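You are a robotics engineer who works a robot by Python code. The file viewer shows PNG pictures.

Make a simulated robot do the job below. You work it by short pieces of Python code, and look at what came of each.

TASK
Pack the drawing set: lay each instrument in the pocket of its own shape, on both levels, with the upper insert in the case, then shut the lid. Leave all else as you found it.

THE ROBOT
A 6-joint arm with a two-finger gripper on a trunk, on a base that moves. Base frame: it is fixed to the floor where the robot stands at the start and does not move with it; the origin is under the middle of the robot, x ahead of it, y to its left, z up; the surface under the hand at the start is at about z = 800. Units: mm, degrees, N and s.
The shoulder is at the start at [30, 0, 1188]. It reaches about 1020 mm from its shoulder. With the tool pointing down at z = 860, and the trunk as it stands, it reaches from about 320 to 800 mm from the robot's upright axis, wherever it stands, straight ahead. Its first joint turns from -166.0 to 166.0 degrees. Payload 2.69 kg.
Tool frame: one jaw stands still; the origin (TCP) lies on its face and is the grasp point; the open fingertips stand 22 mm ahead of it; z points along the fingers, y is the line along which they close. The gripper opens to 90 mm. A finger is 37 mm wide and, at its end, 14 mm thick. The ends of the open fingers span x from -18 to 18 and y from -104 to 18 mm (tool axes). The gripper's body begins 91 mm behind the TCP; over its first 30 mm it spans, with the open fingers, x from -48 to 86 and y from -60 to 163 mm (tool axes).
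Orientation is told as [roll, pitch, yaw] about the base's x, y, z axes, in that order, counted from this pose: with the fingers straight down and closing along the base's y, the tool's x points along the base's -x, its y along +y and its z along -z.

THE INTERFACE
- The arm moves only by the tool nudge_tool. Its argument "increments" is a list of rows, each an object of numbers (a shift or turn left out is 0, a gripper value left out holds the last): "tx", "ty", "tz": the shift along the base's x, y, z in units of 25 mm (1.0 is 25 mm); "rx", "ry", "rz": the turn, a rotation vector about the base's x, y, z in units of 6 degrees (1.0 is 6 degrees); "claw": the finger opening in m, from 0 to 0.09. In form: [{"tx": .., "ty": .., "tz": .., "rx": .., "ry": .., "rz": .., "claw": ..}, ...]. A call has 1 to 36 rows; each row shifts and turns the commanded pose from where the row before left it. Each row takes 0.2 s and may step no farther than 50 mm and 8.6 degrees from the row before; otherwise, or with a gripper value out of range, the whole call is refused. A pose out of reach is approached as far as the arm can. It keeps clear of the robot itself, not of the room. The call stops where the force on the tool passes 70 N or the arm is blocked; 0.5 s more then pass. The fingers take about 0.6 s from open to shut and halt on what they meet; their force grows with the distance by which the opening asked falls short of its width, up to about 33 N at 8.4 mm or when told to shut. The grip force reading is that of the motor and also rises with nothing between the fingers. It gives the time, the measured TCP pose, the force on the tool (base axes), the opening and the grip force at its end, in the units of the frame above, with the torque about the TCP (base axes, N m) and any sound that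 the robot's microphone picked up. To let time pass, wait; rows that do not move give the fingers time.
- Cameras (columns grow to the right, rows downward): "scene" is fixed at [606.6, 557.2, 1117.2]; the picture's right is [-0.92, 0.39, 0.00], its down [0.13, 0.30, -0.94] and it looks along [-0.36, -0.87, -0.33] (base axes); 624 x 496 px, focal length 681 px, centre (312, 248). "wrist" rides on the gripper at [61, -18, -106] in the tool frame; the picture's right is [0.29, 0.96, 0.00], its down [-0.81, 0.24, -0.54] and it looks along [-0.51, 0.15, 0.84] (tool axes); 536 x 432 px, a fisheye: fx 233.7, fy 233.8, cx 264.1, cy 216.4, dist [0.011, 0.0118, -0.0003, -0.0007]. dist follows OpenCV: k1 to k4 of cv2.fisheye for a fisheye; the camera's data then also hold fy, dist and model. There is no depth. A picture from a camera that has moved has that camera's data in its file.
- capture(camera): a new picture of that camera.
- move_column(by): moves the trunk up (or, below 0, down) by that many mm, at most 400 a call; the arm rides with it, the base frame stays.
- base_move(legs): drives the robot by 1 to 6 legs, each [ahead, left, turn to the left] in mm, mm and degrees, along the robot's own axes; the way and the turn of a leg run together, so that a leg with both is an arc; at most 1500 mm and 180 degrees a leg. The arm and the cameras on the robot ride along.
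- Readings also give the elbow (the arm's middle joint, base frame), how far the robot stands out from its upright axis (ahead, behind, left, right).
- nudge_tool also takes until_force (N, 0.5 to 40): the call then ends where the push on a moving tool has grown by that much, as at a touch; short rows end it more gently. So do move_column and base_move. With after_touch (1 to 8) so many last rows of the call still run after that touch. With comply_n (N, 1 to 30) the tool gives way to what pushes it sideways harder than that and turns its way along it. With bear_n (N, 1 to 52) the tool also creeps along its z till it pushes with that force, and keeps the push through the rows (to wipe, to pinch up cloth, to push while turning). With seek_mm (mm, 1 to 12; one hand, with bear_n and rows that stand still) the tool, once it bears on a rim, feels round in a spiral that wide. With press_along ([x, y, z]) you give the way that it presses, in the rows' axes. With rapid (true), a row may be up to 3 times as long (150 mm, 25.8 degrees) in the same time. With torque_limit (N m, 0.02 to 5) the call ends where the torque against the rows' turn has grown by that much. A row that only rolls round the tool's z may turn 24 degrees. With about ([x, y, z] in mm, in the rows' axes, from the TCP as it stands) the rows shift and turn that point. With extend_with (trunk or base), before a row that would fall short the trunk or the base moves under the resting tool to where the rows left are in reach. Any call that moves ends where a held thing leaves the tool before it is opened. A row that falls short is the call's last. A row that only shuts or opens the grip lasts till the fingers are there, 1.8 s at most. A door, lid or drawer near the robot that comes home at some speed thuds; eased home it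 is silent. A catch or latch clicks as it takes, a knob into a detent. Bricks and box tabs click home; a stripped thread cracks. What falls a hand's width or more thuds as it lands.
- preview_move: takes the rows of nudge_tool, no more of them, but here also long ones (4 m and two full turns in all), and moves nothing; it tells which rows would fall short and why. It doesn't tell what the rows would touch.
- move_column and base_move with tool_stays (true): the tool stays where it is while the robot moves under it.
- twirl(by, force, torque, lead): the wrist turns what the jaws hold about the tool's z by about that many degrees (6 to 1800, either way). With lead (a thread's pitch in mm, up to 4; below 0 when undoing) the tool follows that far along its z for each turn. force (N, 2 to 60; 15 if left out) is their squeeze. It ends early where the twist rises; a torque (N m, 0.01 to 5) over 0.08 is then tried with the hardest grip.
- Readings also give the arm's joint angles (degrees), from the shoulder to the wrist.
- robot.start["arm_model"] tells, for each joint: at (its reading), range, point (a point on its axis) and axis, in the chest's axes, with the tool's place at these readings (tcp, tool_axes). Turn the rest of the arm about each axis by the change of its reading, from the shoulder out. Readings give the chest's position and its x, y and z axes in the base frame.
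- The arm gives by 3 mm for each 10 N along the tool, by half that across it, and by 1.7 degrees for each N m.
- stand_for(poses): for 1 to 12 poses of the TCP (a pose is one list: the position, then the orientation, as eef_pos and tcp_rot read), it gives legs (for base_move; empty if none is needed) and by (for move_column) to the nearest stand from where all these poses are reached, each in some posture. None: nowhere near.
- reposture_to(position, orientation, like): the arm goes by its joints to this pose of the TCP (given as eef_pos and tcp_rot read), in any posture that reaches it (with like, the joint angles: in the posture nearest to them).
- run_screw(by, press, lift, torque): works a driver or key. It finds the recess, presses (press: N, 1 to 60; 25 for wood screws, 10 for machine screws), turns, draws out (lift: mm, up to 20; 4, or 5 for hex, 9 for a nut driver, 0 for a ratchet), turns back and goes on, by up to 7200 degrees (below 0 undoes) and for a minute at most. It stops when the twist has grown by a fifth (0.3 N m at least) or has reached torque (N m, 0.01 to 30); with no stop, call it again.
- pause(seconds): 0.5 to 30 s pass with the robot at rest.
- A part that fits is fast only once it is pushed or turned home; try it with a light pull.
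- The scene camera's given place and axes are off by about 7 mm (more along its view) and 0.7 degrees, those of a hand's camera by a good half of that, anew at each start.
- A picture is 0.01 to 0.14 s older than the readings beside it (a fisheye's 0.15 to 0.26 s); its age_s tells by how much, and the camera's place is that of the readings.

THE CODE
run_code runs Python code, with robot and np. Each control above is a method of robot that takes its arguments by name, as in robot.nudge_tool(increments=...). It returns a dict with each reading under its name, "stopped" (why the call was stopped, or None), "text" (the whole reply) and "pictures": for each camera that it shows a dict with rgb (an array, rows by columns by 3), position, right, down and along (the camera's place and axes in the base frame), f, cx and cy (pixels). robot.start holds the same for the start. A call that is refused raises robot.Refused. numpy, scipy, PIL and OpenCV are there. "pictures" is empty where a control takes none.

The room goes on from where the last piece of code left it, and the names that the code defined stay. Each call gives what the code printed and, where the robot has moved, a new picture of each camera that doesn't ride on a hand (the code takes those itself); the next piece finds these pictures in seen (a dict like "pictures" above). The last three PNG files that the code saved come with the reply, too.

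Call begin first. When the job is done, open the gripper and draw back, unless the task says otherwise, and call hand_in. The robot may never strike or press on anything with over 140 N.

Request:
begin()

```text
The code runs in /workdir/runs/start0.
t: 0.0
eef_pos: [380.6, -297.6, 1004.0]
tcp_rot: [0.1, 0.1, 0.0]
ft_force: [-0.4, -0.3, -0.3]
torque: [-0.01, -0.01, -0.03]
finger_gap: 89.7
grasp_force: 0.0
joint angles: [40.4, 26.4, 0.0, 119.8, 0.0, 33.7, -40.4]
elbow: [196.3, -140.4, 1534.4]
trunk travel left (down, up): [-257.0, 283.0]
robot x, y, heading: [4.9, -2.1, -0.2]
stands out: [444.0, 270.0, 270.0, 405.0]
chest position: [2.5, -1.4, 1187.1]
chest axes: [[1.0, 0.0, -0.0022], [0.0, 1.0, 0.0016], [0.0022, -0.0016, 1.0]]
at 0 s; pictures: scene
```

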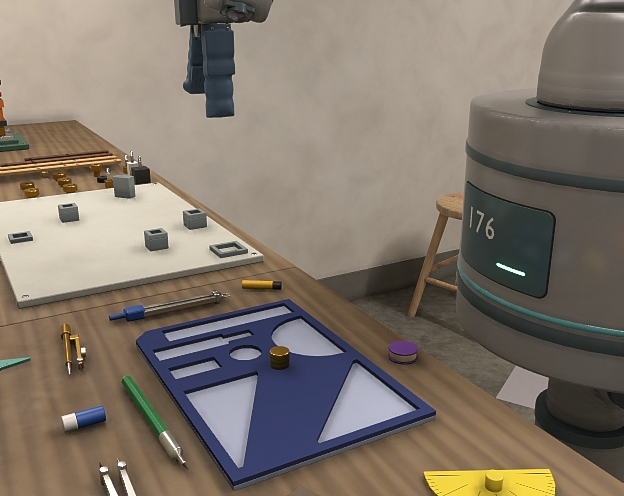

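```python
from PIL import Image
print({k:v for k,v in robot.start.items() if k not in('pictures',)})
r=robot.capture(camera='wrist')
p=r['pictures']['wrist']
print({k:v for k,v in p.items() if k!='rgb'})
Image.fromarray(p['rgb']).resize((1072,864),Image.LANCZOS).save('w.png')
s=robot.start['pictures']['scene']
print({k:v for k,v in s.items() if k!='rgb'})
Image.fromarray(s['rgb']).resize((1248,992),Image.LANCZOS).save('s.png')
```

```text
{'stopped': None, 'text': 't: 0.0\neef_pos: [380.6, -297.6, 1004.0]\ntcp_rot: [0.1, 0.1, 0.0]\nft_force: [-0.4, -0.3, -0.3]\ntorque: [-0.01, -0.01, -0.03]\nfinger_gap: 89.7\ngrasp_force: 0.0\njoint angles: [40.4, 26.4, 0.0, 119.8, 0.0, 33.7, -40.4]\nelbow: [196.3, -140.4, 1534.4]\ntrunk travel left (down, up): [-257.0, 283.0]\nrobot x, y, heading: [4.9, -2.1, -0.2]\nstands out: [444.0, 270.0, 270.0, 405.0]\nchest position: [2.5, -1.4, 1187.1]\nchest axes: [[1.0, 0.0, -0.0022], [0.0, 1.0, 0.0016], [0.0022, -0.0016, 1.0]]', 't': 0.0, 'eef_pos': [380.6, -297.6, 1004.0], 'tcp_rot': [0.1, 0.1, 0.0], 'ft_force': [-0.4, -0.3, -0.3], 'torque': [-0.01, -0.01, -0.03], 'finger_gap': 89.7, 'grasp_force': 0.0, 'joint angles': [40.4, 26.4, 0.0, 119.8, 0.0, 33.7, -40.4], 'elbow': [196.3, -140.4, 1534.4], 'trunk travel left (down, up)': [-257.0, 283.0], 'robot x, y, heading': [4.9, -2.1, -0.2], 'stands out': [444.0, 270.0, 270.0, 405.0], 'chest position': [2.5, -1.4, 1187.1], 'chest axes': [[1.0, 0.0, -0.0022], [0.0, 1.0, 0.0016], [0.0022, -0.0016, 1.0]], 'arm_model': {'at': [40.37, 26.44, 0.0, 119.79, 0.03, 33.69, -40.41], 'range': [[-164.0, 164.0], [-84.0, 118.0], [0.0, 0.0], [2.0, 147.0], [-164.0, 164.0], [-115.0, 115.0], [-172.0, 172.0]], 'point': [[27.7, 1.6, -172.4], [27.4, 1.9, 0.7], [68.4, -33.1, 109.8], [191.2, -137.5, 346.9], [267.1, -202.1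, 269.5], [375.4, -294.1, 58.3], [375.6, -294.2, -11.7]], 'axis': [[0.0022, -0.0016, -1.0], [0.6477, 0.7619, 0.0002], [0.0, 0.0, 0.0], [0.6477, 0.7619, 0.0002], [0.4253, -0.3614, -0.8298], [0.6481, 0.7615, 0.0006], [0.0035, -0.0022, -1.0]], 'slides': [False, False, False, False, False, False, False], 'tcp': [376.2, -294.6, -179.7], 'tool_axes': [[-1.0, -0.0001, -0.0035], [-0.0001, 1.0, -0.0022], [0.0035, -0.0022, -1.0]]}}
{'position': array([ 319.9, -316.9, 1110.3]), 'right': array([-2.887e-01,  9.574e-01,  4.000e-04]), 'down': array([0.8085, 0.2435, 0.5358]), 'along': array([ 0.5128,  0.1551, -0.8443]), 'f': 233.7, 'cx': 264.1, 'cy': 216.4, 'fy': 233.8, 'dist': array([ 0.011 ,  0.0118, -0.0003, -0.0007]), 'model': 'fisheye', 'age_s': 0.187}
{'position': array([ 606.6,  557.2, 1117.2]), 'right': array([-0.9227,  0.3854,  0.    ]), 'down': array([ 0.1272,  0.3045, -0.944 ]), 'along': array([-0.3638, -0.8711, -0.33  ]), 'f': 681.4, 'cx': 312.0, 'cy': 248.0, 'age_s': 0.124}
at 0 s; pictures: w.png, s.png
```

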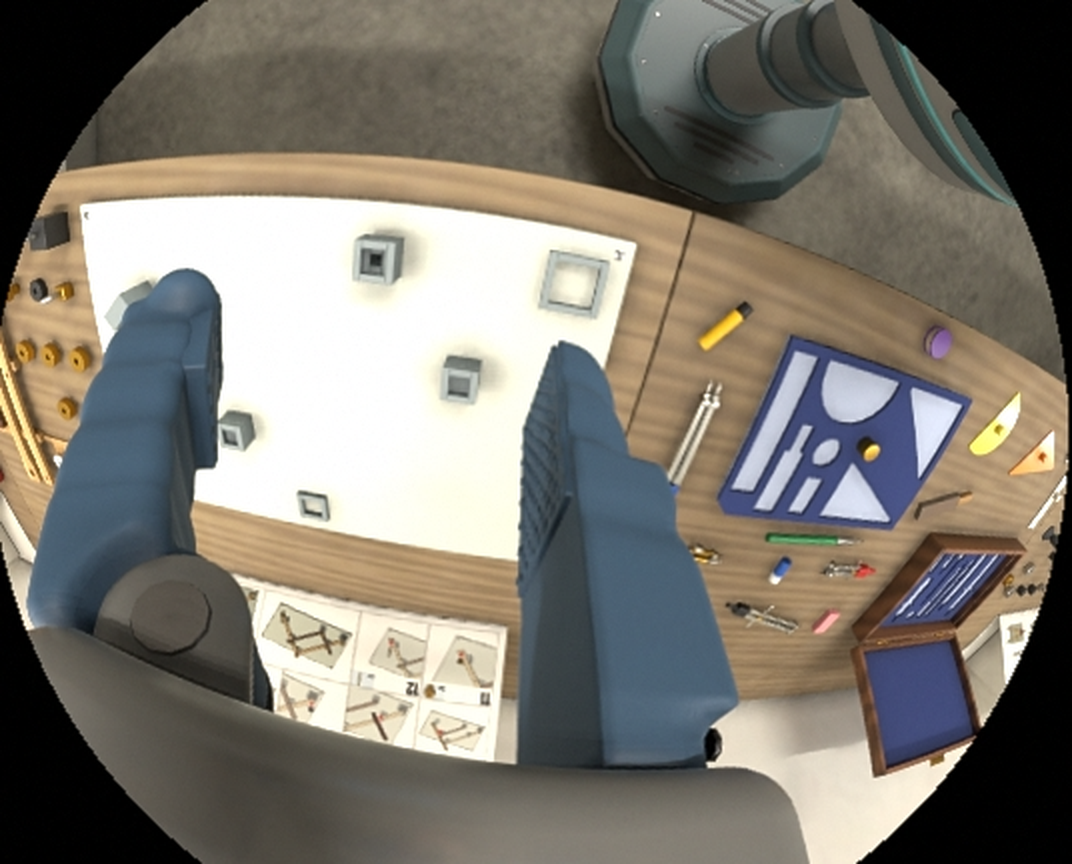

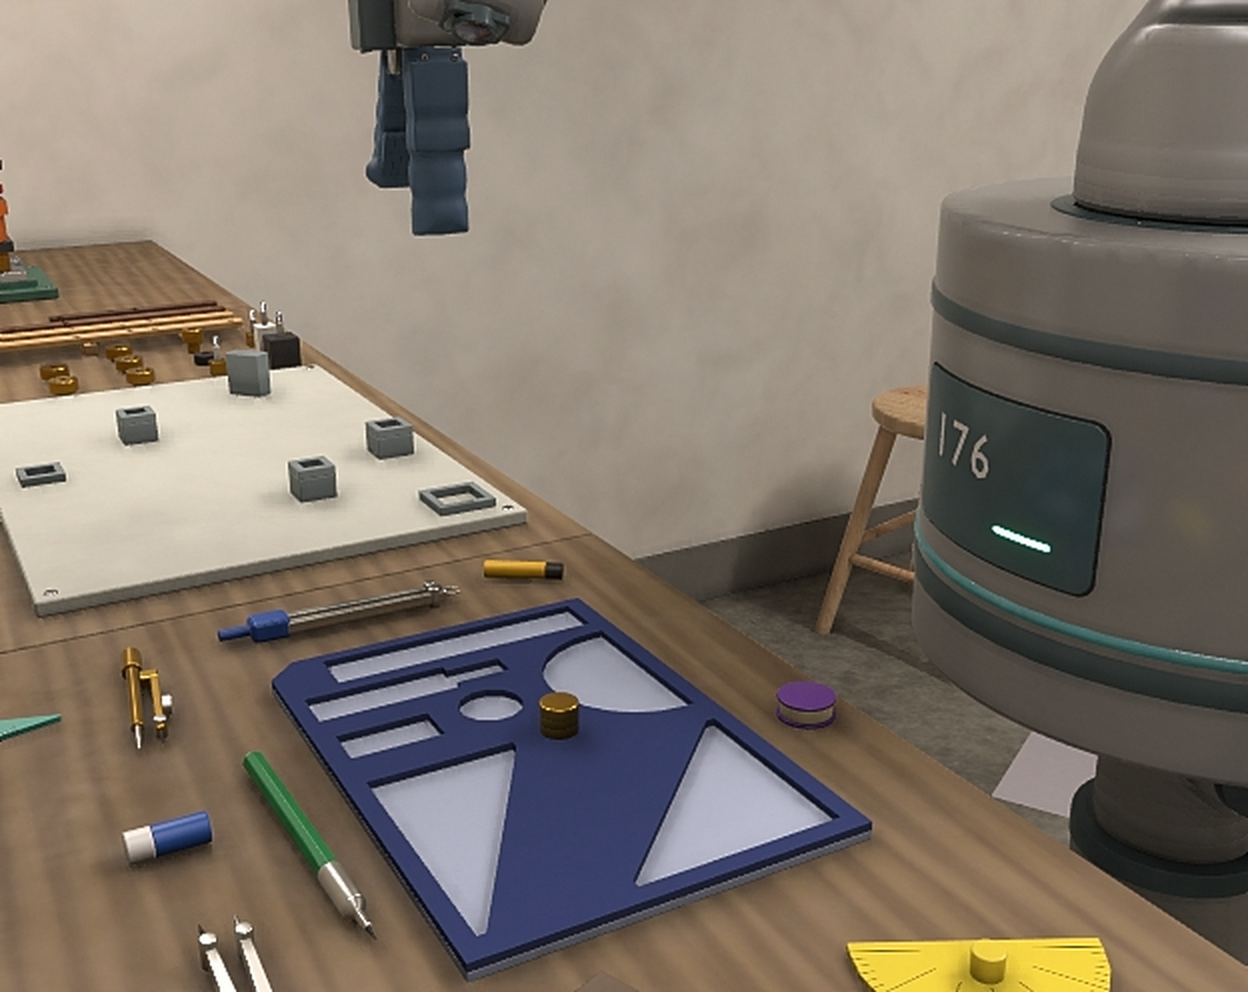

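```python
import cv2, pickle
from scipy.spatial.transform import Rotation as Rot
from PIL import ImageDraw
R0=np.diag([-1.,1.,-1.])
def rpy2R(r): return Rot.from_euler('xyz',r,degrees=True).as_matrix()@R0
def R2rpy(R): return Rot.from_matrix(R@R0.T).as_euler('xyz',degrees=True)
def camR(p): return np.array([p['right'],p['down'],p['along']],float)
def proj(p,P):
    P=np.asarray(P,float); Q=(P-np.array(p['position']))@camR(p).T
    if p.get('model')=='fisheye':
        r=np.hypot(Q[...,0],Q[...,1]); th=np.arctan2(r,Q[...,2]); k=p['dist']
        td=th*(1+k[0]*th**2+k[1]*th**4+k[2]*th**6+k[3]*th**8)
        s=td/np.maximum(r,1e-9)
        return np.stack([p['cx']+p['f']*Q[...,0]*s,p['cy']+p['fy']*Q[...,1]*s],-1)
    return np.stack([p['cx']+p['f']*Q[...,0]/Q[...,2],p['cy']+p['f']*Q[...,1]/Q[...,2]],-1)
def ray(p,uv):
    uv=np.asarray(uv,float)
    x=(uv[...,0]-p['cx'])/p['f']; y=(uv[...,1]-p['cy'])/p.get('fy',p['f'])
    if p.get('model')=='fisheye':
        td=np.hypot(x,y); th=td.copy(); k=p['dist']
        for i in range(20):
            th=td/(1+k[0]*th**2+k[1]*th**4+k[2]*th**6+k[3]*th**8)
        s=np.sin(th)/np.maximum(td,1e-9)
        d=np.stack([x*s,y*s,np.cos(th)],-1)
    else:
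        d=np.stack([x,y,np.ones_like(x)],-1); d/=np.linalg.norm(d,axis=-1,keepdims=True)
    return d@camR(p)
def hit(p,uv,z):
    d=ray(p,uv); o=np.array(p['position'],float)
    return o+d*((z-o[2])/d[...,2])[...,None]
def ortho(p,x0,x1,y0,y1,z=800,s=2.0,grid=50,name=None):
    # picture: up = +x, left = +y
    xs=x1-(np.arange(int((x1-x0)*s))+.5)/s; ys=y1-(np.arange(int((y1-y0)*s))+.5)/s
    X,Y=np.meshgrid(xs,ys,indexing='ij')
    uv=proj(p,np.stack([X,Y,np.full_like(X,z)],-1)).astype(np.float32)
    im=cv2.remap(p['rgb'],uv[...,0],uv[...,1],cv2.INTER_CUBIC)
    if name:
        I=Image.fromarray(im); d=ImageDraw.Draw(I,'RGBA')
        if grid:
            for x in np.arange(np.ceil(x0/grid)*grid,x1,grid):
                d.line([(0,(x1-x)*s),(I.width,(x1-x)*s)],fill=(255,255,255,70)); d.text((2,(x1-x)*s-11),'x%d'%x,fill=(255,255,0,255))
            for y in np.arange(np.ceil(y0/grid)*grid,y1,grid):
                d.line([((y1-y)*s,0),((y1-y)*s,I.height)],fill=(255,255,255,70)); d.text(((y1-y)*s+2,2),'y%d'%y,fill=(255,255,0,255))
        I.save(name)
    return im
ortho(p,250,950,-200,700,800,1.3,name='o.png')
ortho(s,250,750,-200,400,800,1.6,name='o2.png')
```

```text
at 0 s; pictures: o.png, o2.png
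```

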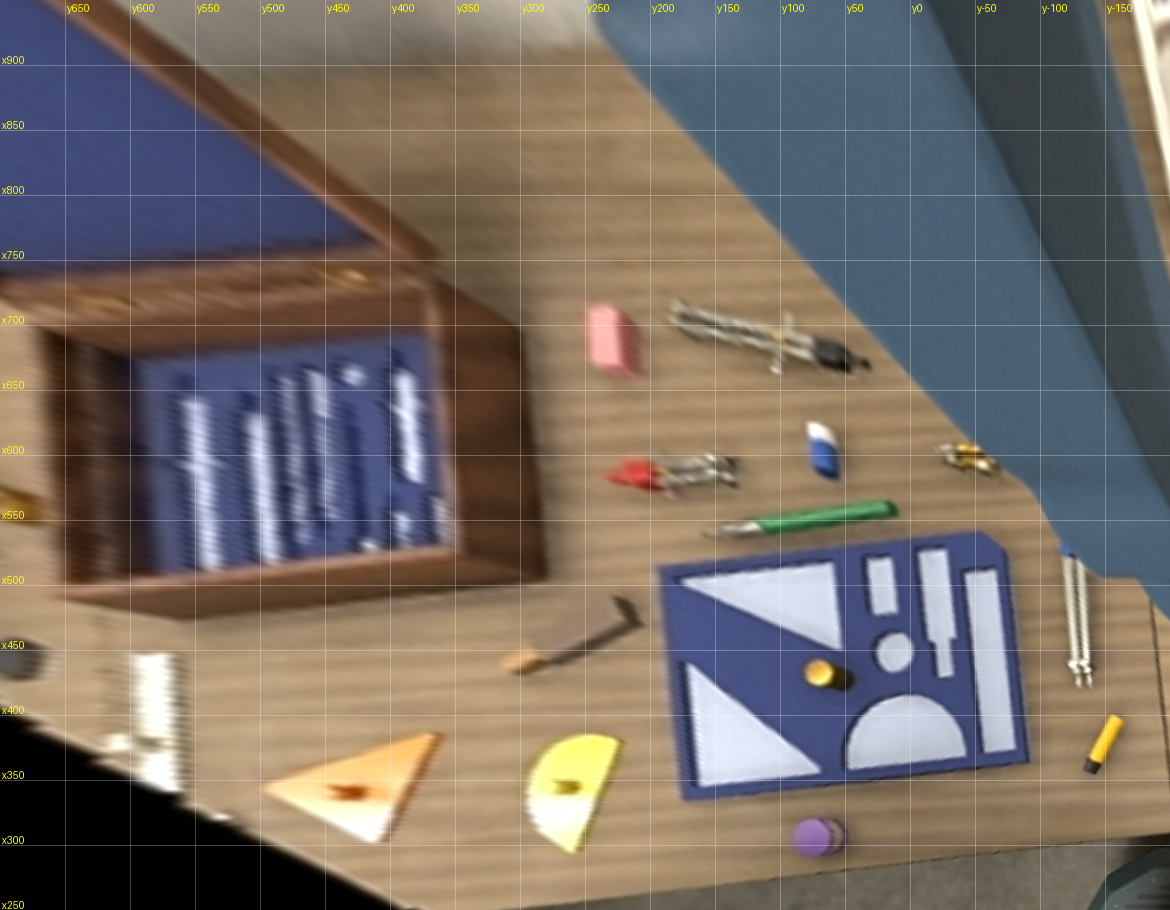

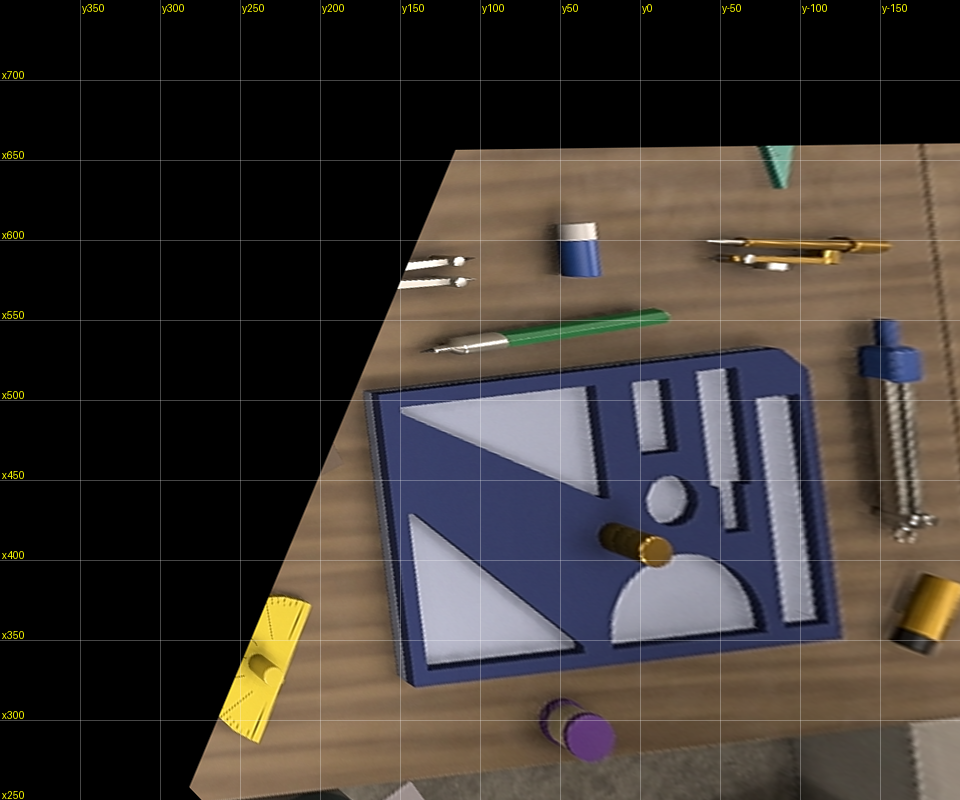

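```python
state={}
def upd(r):
    if 'eef_pos' in r:
        state['pos']=np.array(r['eef_pos'],float); state['rpy']=np.array(r['tcp_rot'],float); state['R']=rpy2R(r['tcp_rot']); state['r']=r
    return r
upd(robot.start)
def brief(r=None):
    r=r or state['r']
    print('t',r.get('t'),'pos',r['eef_pos'],'rot',r['tcp_rot'],'F',r['ft_force'],'T',r['torque'],'gap',r['finger_gap'],'grip',r['grasp_force'],'J',r['joint angles'],'stopped',r['stopped'])
def rows_to(pos=None,R=None,claw=None,step=40,astep=7,p0=None,Rs=None):
    p0=state['pos'] if p0 is None else np.array(p0,float); Rs=state['R'] if Rs is None else Rs
    d=np.zeros(3) if pos is None else np.array(pos,float)-p0
    rv=np.zeros(3) if R is None else Rot.from_matrix(R@Rs.T).as_rotvec(degrees=True)
    n=int(max(1,np.ceil(np.linalg.norm(d)/step),np.ceil(np.linalg.norm(rv)/astep)))
    row=dict(tx=d[0]/n/25,ty=d[1]/n/25,tz=d[2]/n/25,rx=rv[0]/n/6,ry=rv[1]/n/6,rz=rv[2]/n/6)
    row={k:float(v) for k,v in row.items()}
    if claw is not None: row['claw']=float(claw)/1000
    return [dict(row) for i in range(n)]
def nudge(rows,**kw):
    r=None
    for i in range(0,len(rows),36):
        r=upd(robot.nudge_tool(increments=rows[i:i+36],**kw))
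        if r['stopped']: break
    return r
def go(pos=None,rpy=None,claw=None,step=40,astep=7,R=None,q=False,**kw):
    if rpy is not None: R=rpy2R(rpy)
    r=nudge(rows_to(pos,R,claw,step,astep),**kw)
    if not q: brief(r)
    return r
pics={}
def cap(name,cam='wrist',save=None,sc=2):
    r=robot.capture(camera=cam); p=dict(r['pictures'][cam]); 
    p['tcp']=state['pos'].copy(); p['R']=state['R'].copy(); p['gap']=state['r']['finger_gap']
    pics[name]=p
    if save:
        I=Image.fromarray(p['rgb']); I.resize((I.width*sc,I.height*sc),Image.LANCZOS).save(save)
    return p
pics['start']=p
print(robot.preview_move(increments=rows_to([480,0,1020],rpy2R([0,0,0])))['text'])
r=go([480,0,1020],[0,0,0])
print(r['text']); print(r['pictures'].keys())
p=cap('a1',save='w.png')
ortho(p,250,800,-250,350,800,1.8,name='o.png');
```

```text
every row is in reach
t 2.7 pos [478.2, 2.3, 1021.3] rot [0.0, 0.1, 0.0] F [-0.3, 0.2, -0.1] T [-0.02, 0.0, 0.02] gap 89.7 grip 0.1 J [-0.3, 23.5, 0.0, 121.5, 0.1, 35.0, 0.2] stopped None
t: 2.7
eef_pos: [478.2, 2.3, 1021.3]
tcp_rot: [0.0, 0.1, 0.0]
ft_force: [-0.3, 0.2, -0.1]
torque: [-0.02, 0.0, 0.02]
finger_gap: 89.7
grasp_force: 0.1
joint angles: [-0.3, 23.5, 0.0, 121.5, 0.1, 35.0, 0.2]
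elbow: [228.0, -1.2, 1546.6]
joints allow a turn about the tool's z of: [170.0, -170.0]
trunk travel left (down, up): [-257.0, 283.0]
robot x, y, heading: [4.9, -2.1, -0.2]
stands out: [540.0, 270.0, 270.0, 270.0]
chest position: [2.3, -0.4, 1187.1]
chest axes: [[1.0, 0.0001, -0.0027], [-0.0001, 1.0, 0.0], [0.0027, 0.0, 1.0]]
dict_keys([])
at 3 s; pictures: scene, w.png, o.png
```

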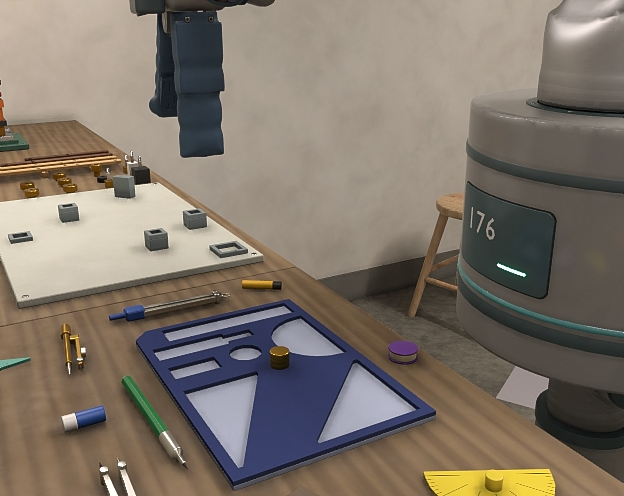

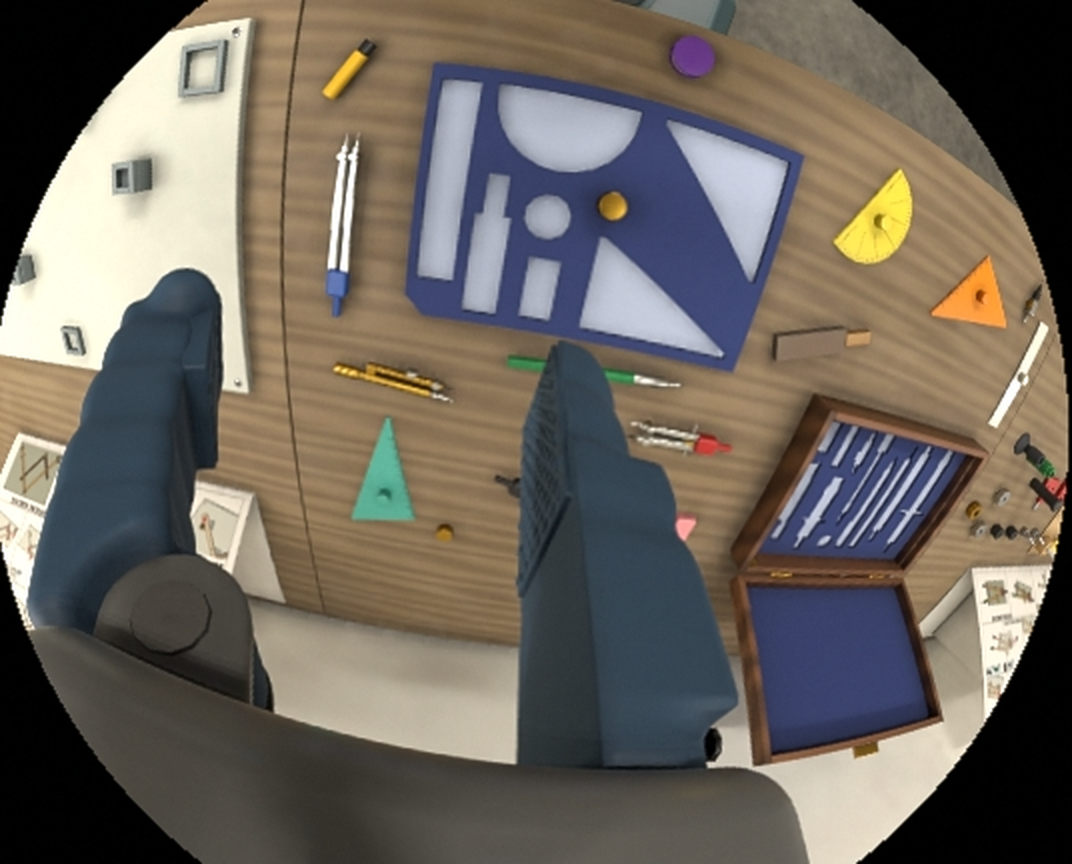

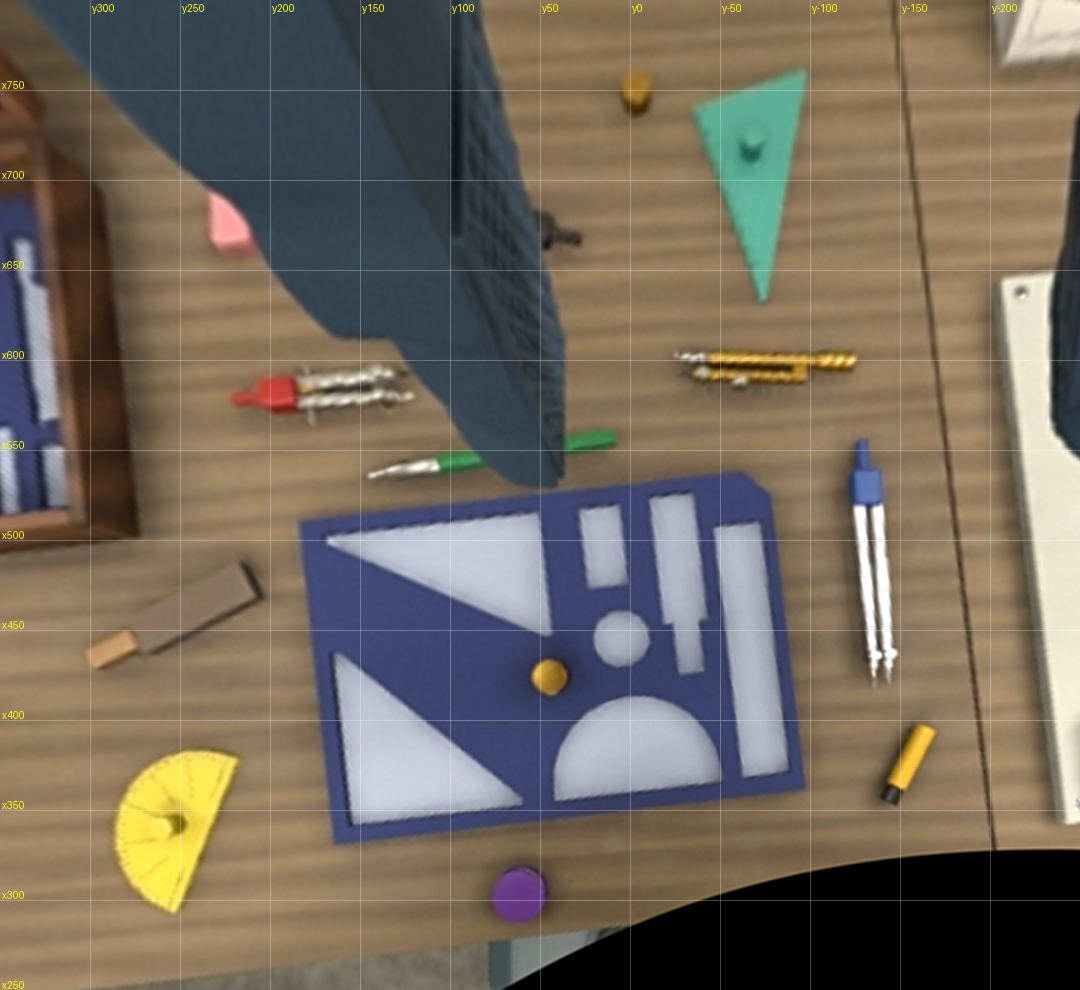

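```python
r=go([480,280,1020],[0,0,0])
p=cap('a2',save='w.png')
ortho(p,200,800,100,750,800,1.7,name='o.png');
r=go([520,520,1020],[0,0,0])
p=cap('a3')
ortho(p,200,800,200,850,800,1.7,name='o2.png');
```

```text
t 5.2 pos [479.3, 278.8, 1022.8] rot [-0.1, -0.1, 0.0] F [-0.8, -0.7, 0.8] T [0.03, 0.01, -0.01] gap 89.7 grip 0.1 J [-31.8, 31.2, 0.0, 106.8, -0.2, 41.8, 32.0] stopped None
t 7.2 pos [518.4, 521.8, 1015.6] rot [-0.2, 0.0, -0.1] F [0.9, 0.2, -0.4] T [0.02, -0.01, 0.02] gap 89.7 grip 0.1 J [-46.9, 55.5, 0.0, 60.5, -0.2, 63.9, 47.1] stopped None
at 7 s; pictures: scene, w.png, o.png, o2.png
```

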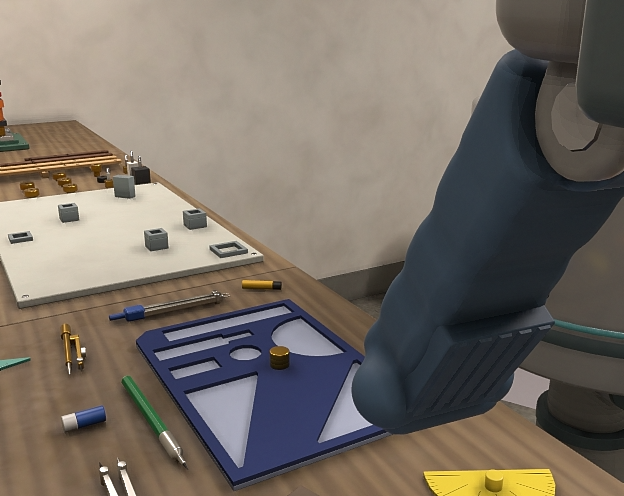

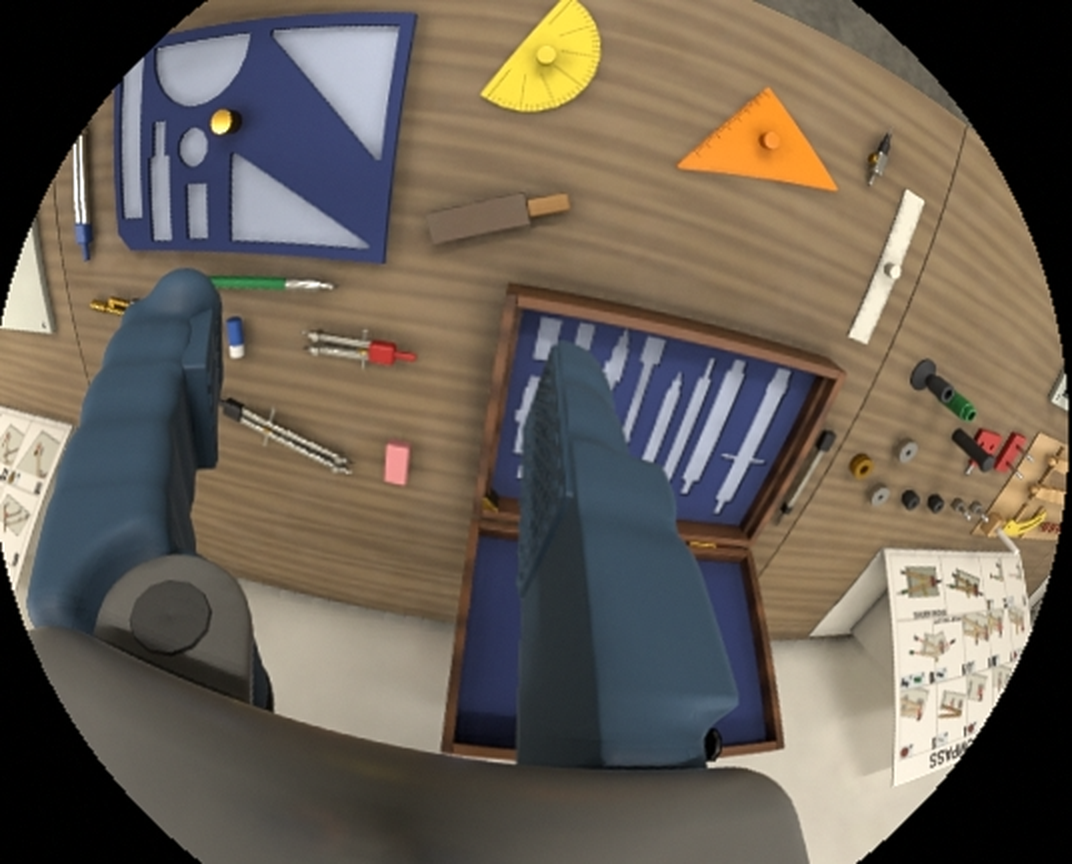

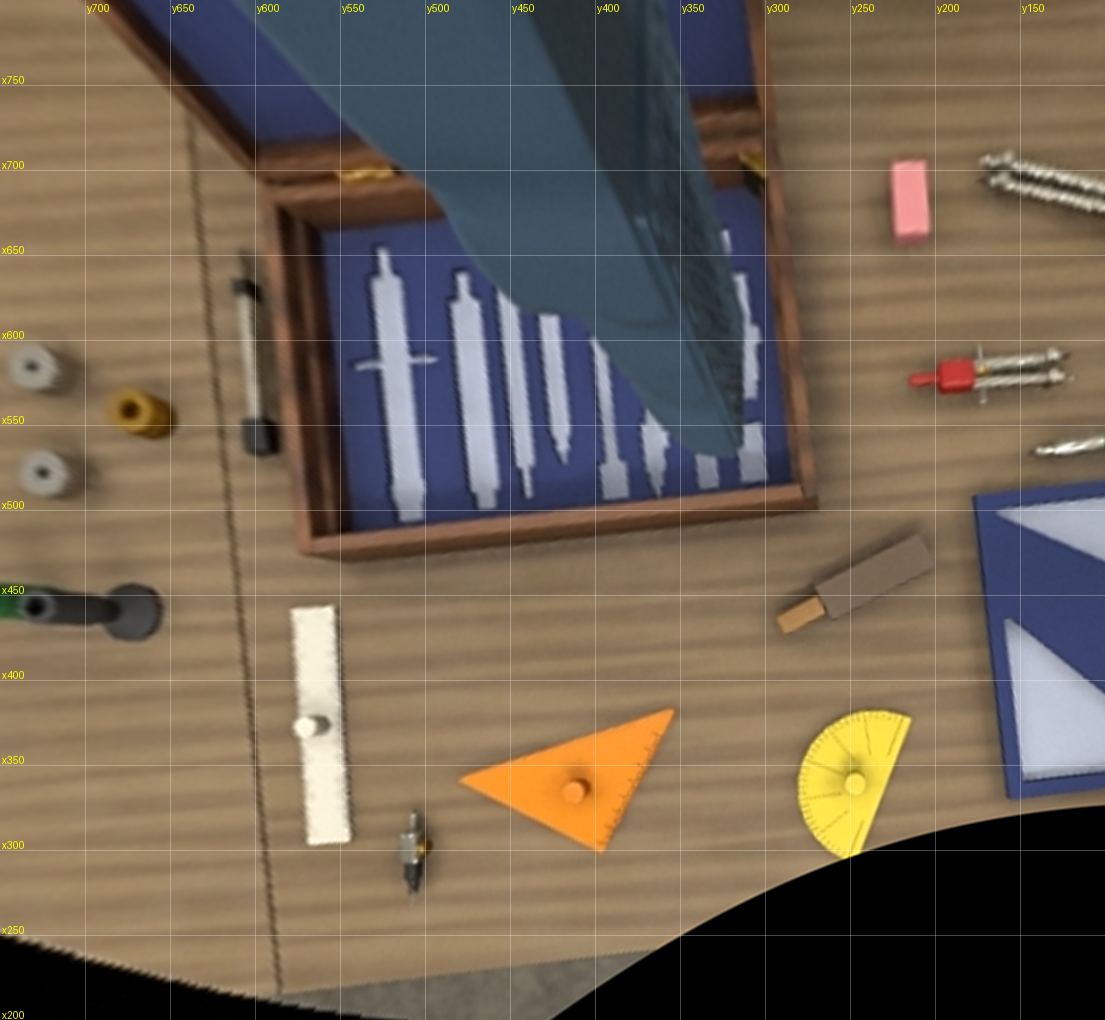

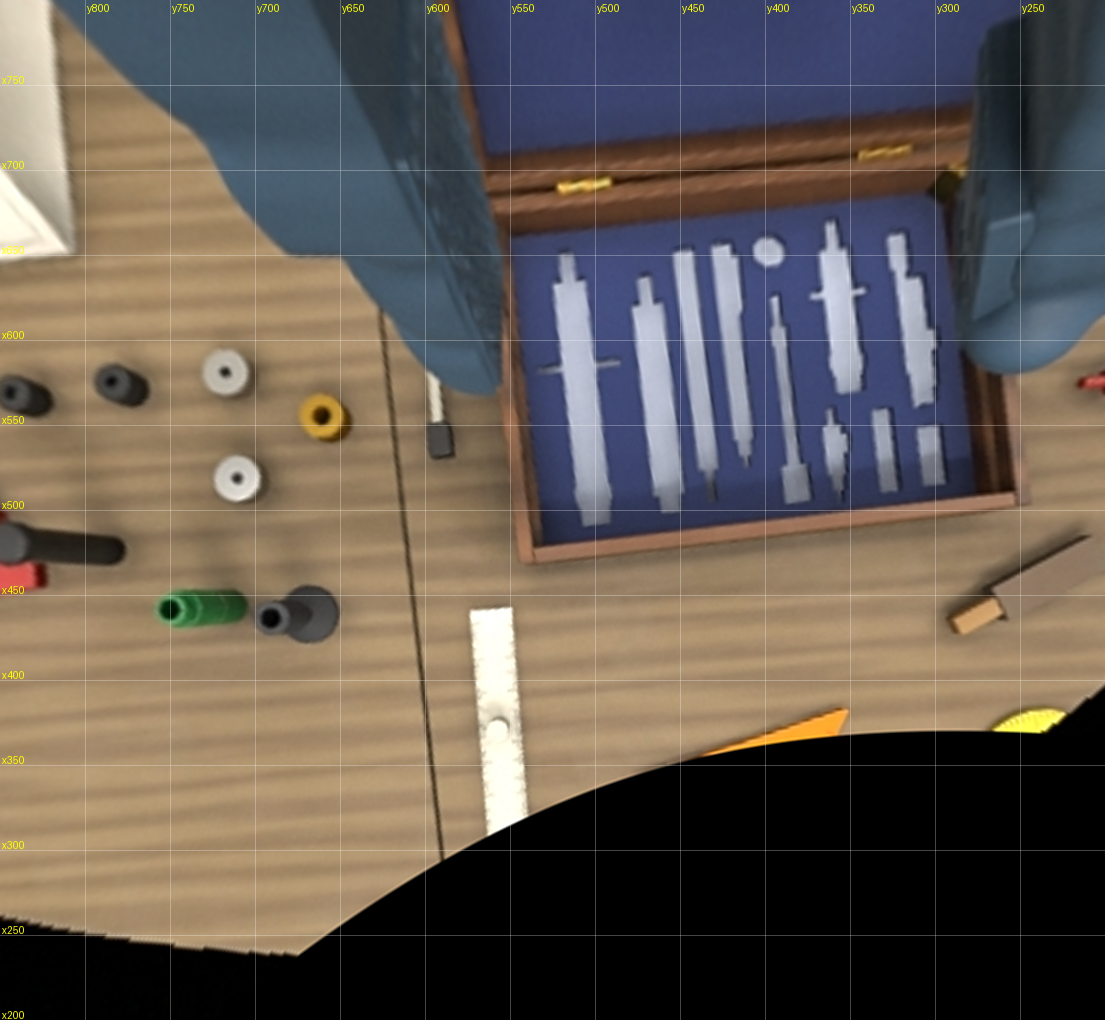

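```python
r=go([500,300,1040],[0,0,67])
ims=[]
for c in (90,30,10,0):
    r=nudge([dict(claw=c/1000),dict(),dict()]); brief()
    p=cap('g%d'%c,'scene'); cap('gw%d'%c)
    I=Image.fromarray(p['rgb']).resize((1248,992),Image.LANCZOS); d=ImageDraw.Draw(I)
    for off in ([0,0,0],[0,0,22],[0,-c,0],[0,18,0]):
        u=proj(p,state['pos']+state['R']@np.array(off,float))*2
        d.ellipse([u[0]-3,u[1]-3,u[0]+3,u[1]+3],outline=(255,0,0))
    ims.append(np.array(I)[0:700,200:950])
Image.fromarray(np.vstack([np.hstack(ims[:2]),np.hstack(ims[2:])])).save('g.png')
Image.fromarray(np.vstack([np.hstack([pics['gw90']['rgb'],pics['gw30']['rgb']]),np.hstack([pics['gw10']['rgb'],pics['gw0']['rgb']])])).save('w.png')
```

```text
t 9.7 pos [502.7, 301.5, 1040.4] rot [0.4, -0.4, 67.0] F [0.3, 0.0, 0.6] T [0.04, -0.01, -0.02] gap 89.7 grip 0.0 J [-32.4, 33.0, 0.0, 99.8, 0.5, 46.8, -35.0] stopped None
t 10.4 pos [502.4, 301.4, 1040.2] rot [0.4, 0.1, 67.0] F [0.3, -0.1, -0.8] T [0.0, -0.01, 0.01] gap 89.7 grip 0.1 J [-32.5, 33.1, 0.0, 99.6, 0.2, 47.3, -34.7] stopped None
t 12.0 pos [502.4, 300.9, 1039.5] rot [0.3, -0.2, 67.1] F [0.7, 0.0, -0.4] T [-0.01, 0.01, 0.02] gap 29.7 grip 0.1 J [-32.3, 33.1, 0.0, 99.8, 0.6, 46.9, -35.1] stopped None
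t 13.0 pos [503.4, 300.8, 1040.8] rot [0.4, -0.2, 67.0] F [-0.7, -1.1, -0.8] T [-0.02, -0.01, -0.03] gap 9.8 grip 0.1 J [-32.4, 33.1, 0.0, 99.6, 0.5, 47.1, -35.0] stopped None
t 14.0 pos [503.6, 300.5, 1040.9] rot [0.4, -0.1, 67.0] F [-0.1, -1.1, 0.1] T [-0.02, -0.01, 0.01] gap 0.0 grip 26.0 J [-32.4, 33.1, 0.0, 99.6, 0.5, 47.2, -35.0] stopped None
at 14 s; pictures: scene, g.png, w.png
```

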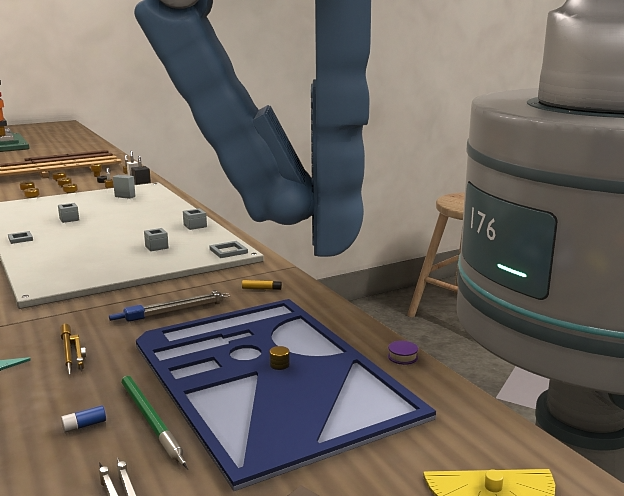

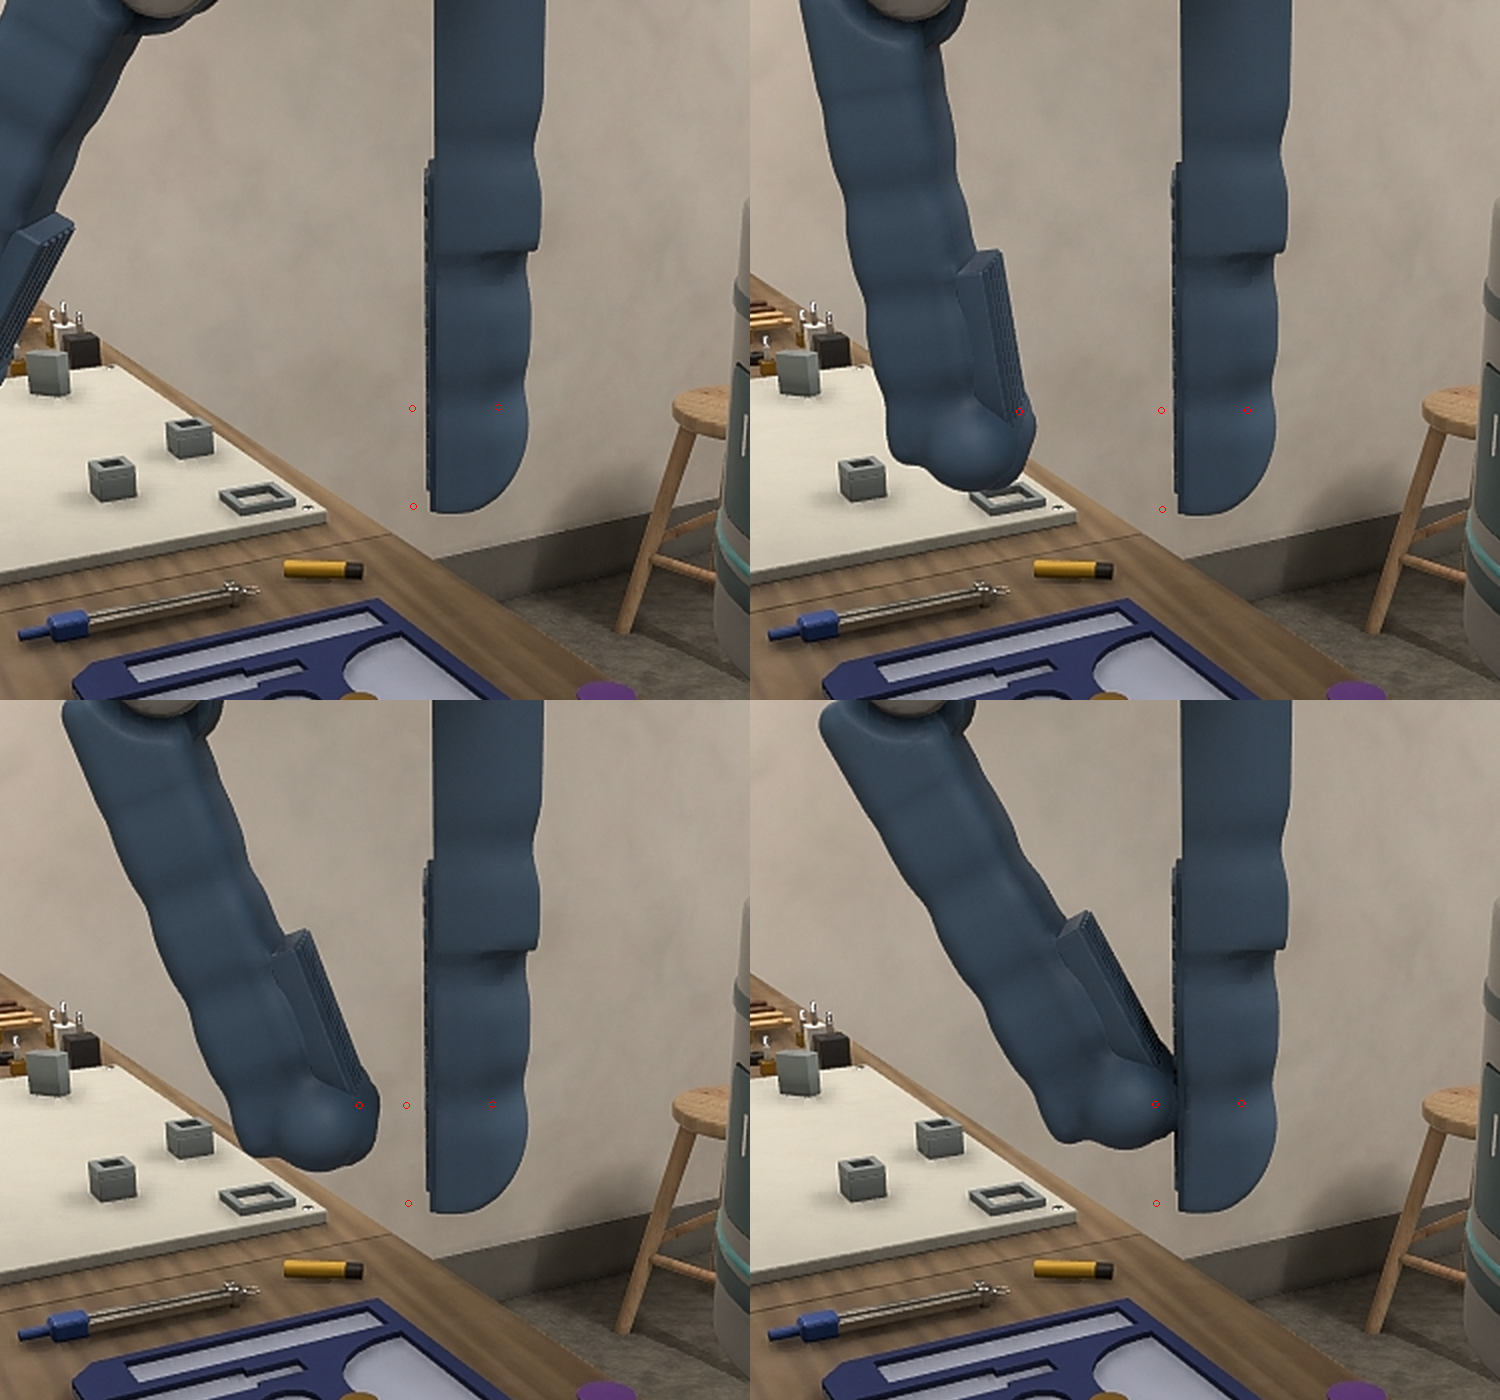

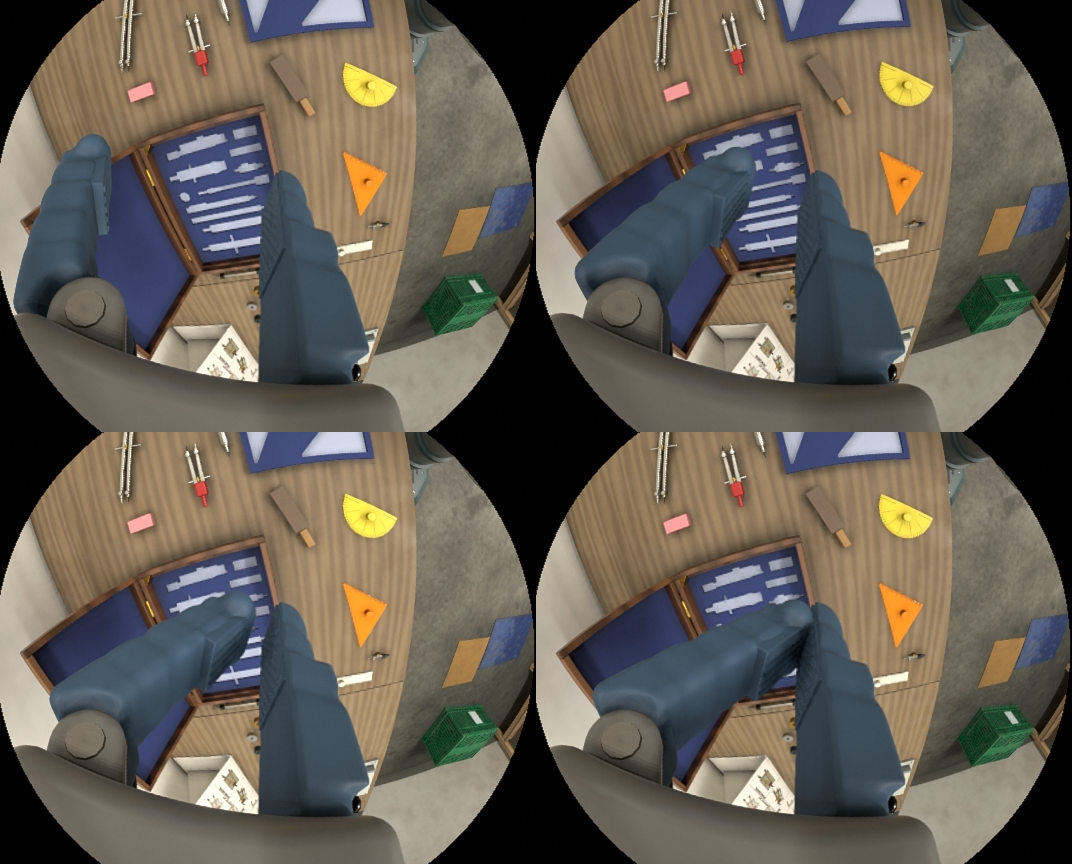

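```python
ims=[]
for nm,yaw,c in (('h1',157,10),('h2',112,10),('h3',22,10),('h4',-23,10)):
    r=go([520,340,1040],[0,0,yaw],claw=c,astep=8)
    p=cap(nm,'scene')
    I=Image.fromarray(p['rgb']).resize((1248,992),Image.LANCZOS); d=ImageDraw.Draw(I)
    for off in ([0,0,0],[0,0,22],[18,0,22],[-18,0,22]):
        u=proj(p,state['pos']+state['R']@np.array(off,float))*2
        d.ellipse([u[0]-3,u[1]-3,u[0]+3,u[1]+3],outline=(255,0,0))
    ims.append(np.array(I)[0:700,250:1000])
Image.fromarray(np.vstack([np.hstack(ims[:2]),np.hstack(ims[2:])])).save('g.png')
```

```text
t 17.0 pos [519.8, 338.6, 1038.5] rot [-0.4, -0.1, 157.3] F [-0.3, 0.1, 0.7] T [0.0, 0.0, -0.04] gap 10.1 grip 0.1 J [-34.5, 37.1, 0.0, 92.3, 0.4, 50.1, -123.1] stopped None
t 18.7 pos [519.8, 338.8, 1042.0] rot [0.4, 0.0, 111.5] F [0.2, 0.3, -0.5] T [0.02, 0.05, -0.01] gap 10.1 grip 0.0 J [-34.7, 37.4, 0.0, 91.5, 0.1, 51.3, -76.9] stopped None
t 21.6 pos [520.8, 340.7, 1039.4] rot [-0.3, 0.2, 22.0] F [0.6, 0.1, 0.4] T [0.01, 0.0, -0.01] gap 10.1 grip 0.0 J [-34.9, 37.5, 0.0, 91.8, -0.2, 50.8, 12.9] stopped None
t 23.2 pos [520.7, 340.8, 1039.9] rot [-0.1, 0.1, -23.1] F [-0.7, -0.6, 0.3] T [0.0, -0.02, 0.0] gap 10.1 grip 0.0 J [-34.8, 37.4, 0.0, 91.9, 0.0, 50.7, 57.9] stopped None
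at 23 s; pictures: scene, g.png
```

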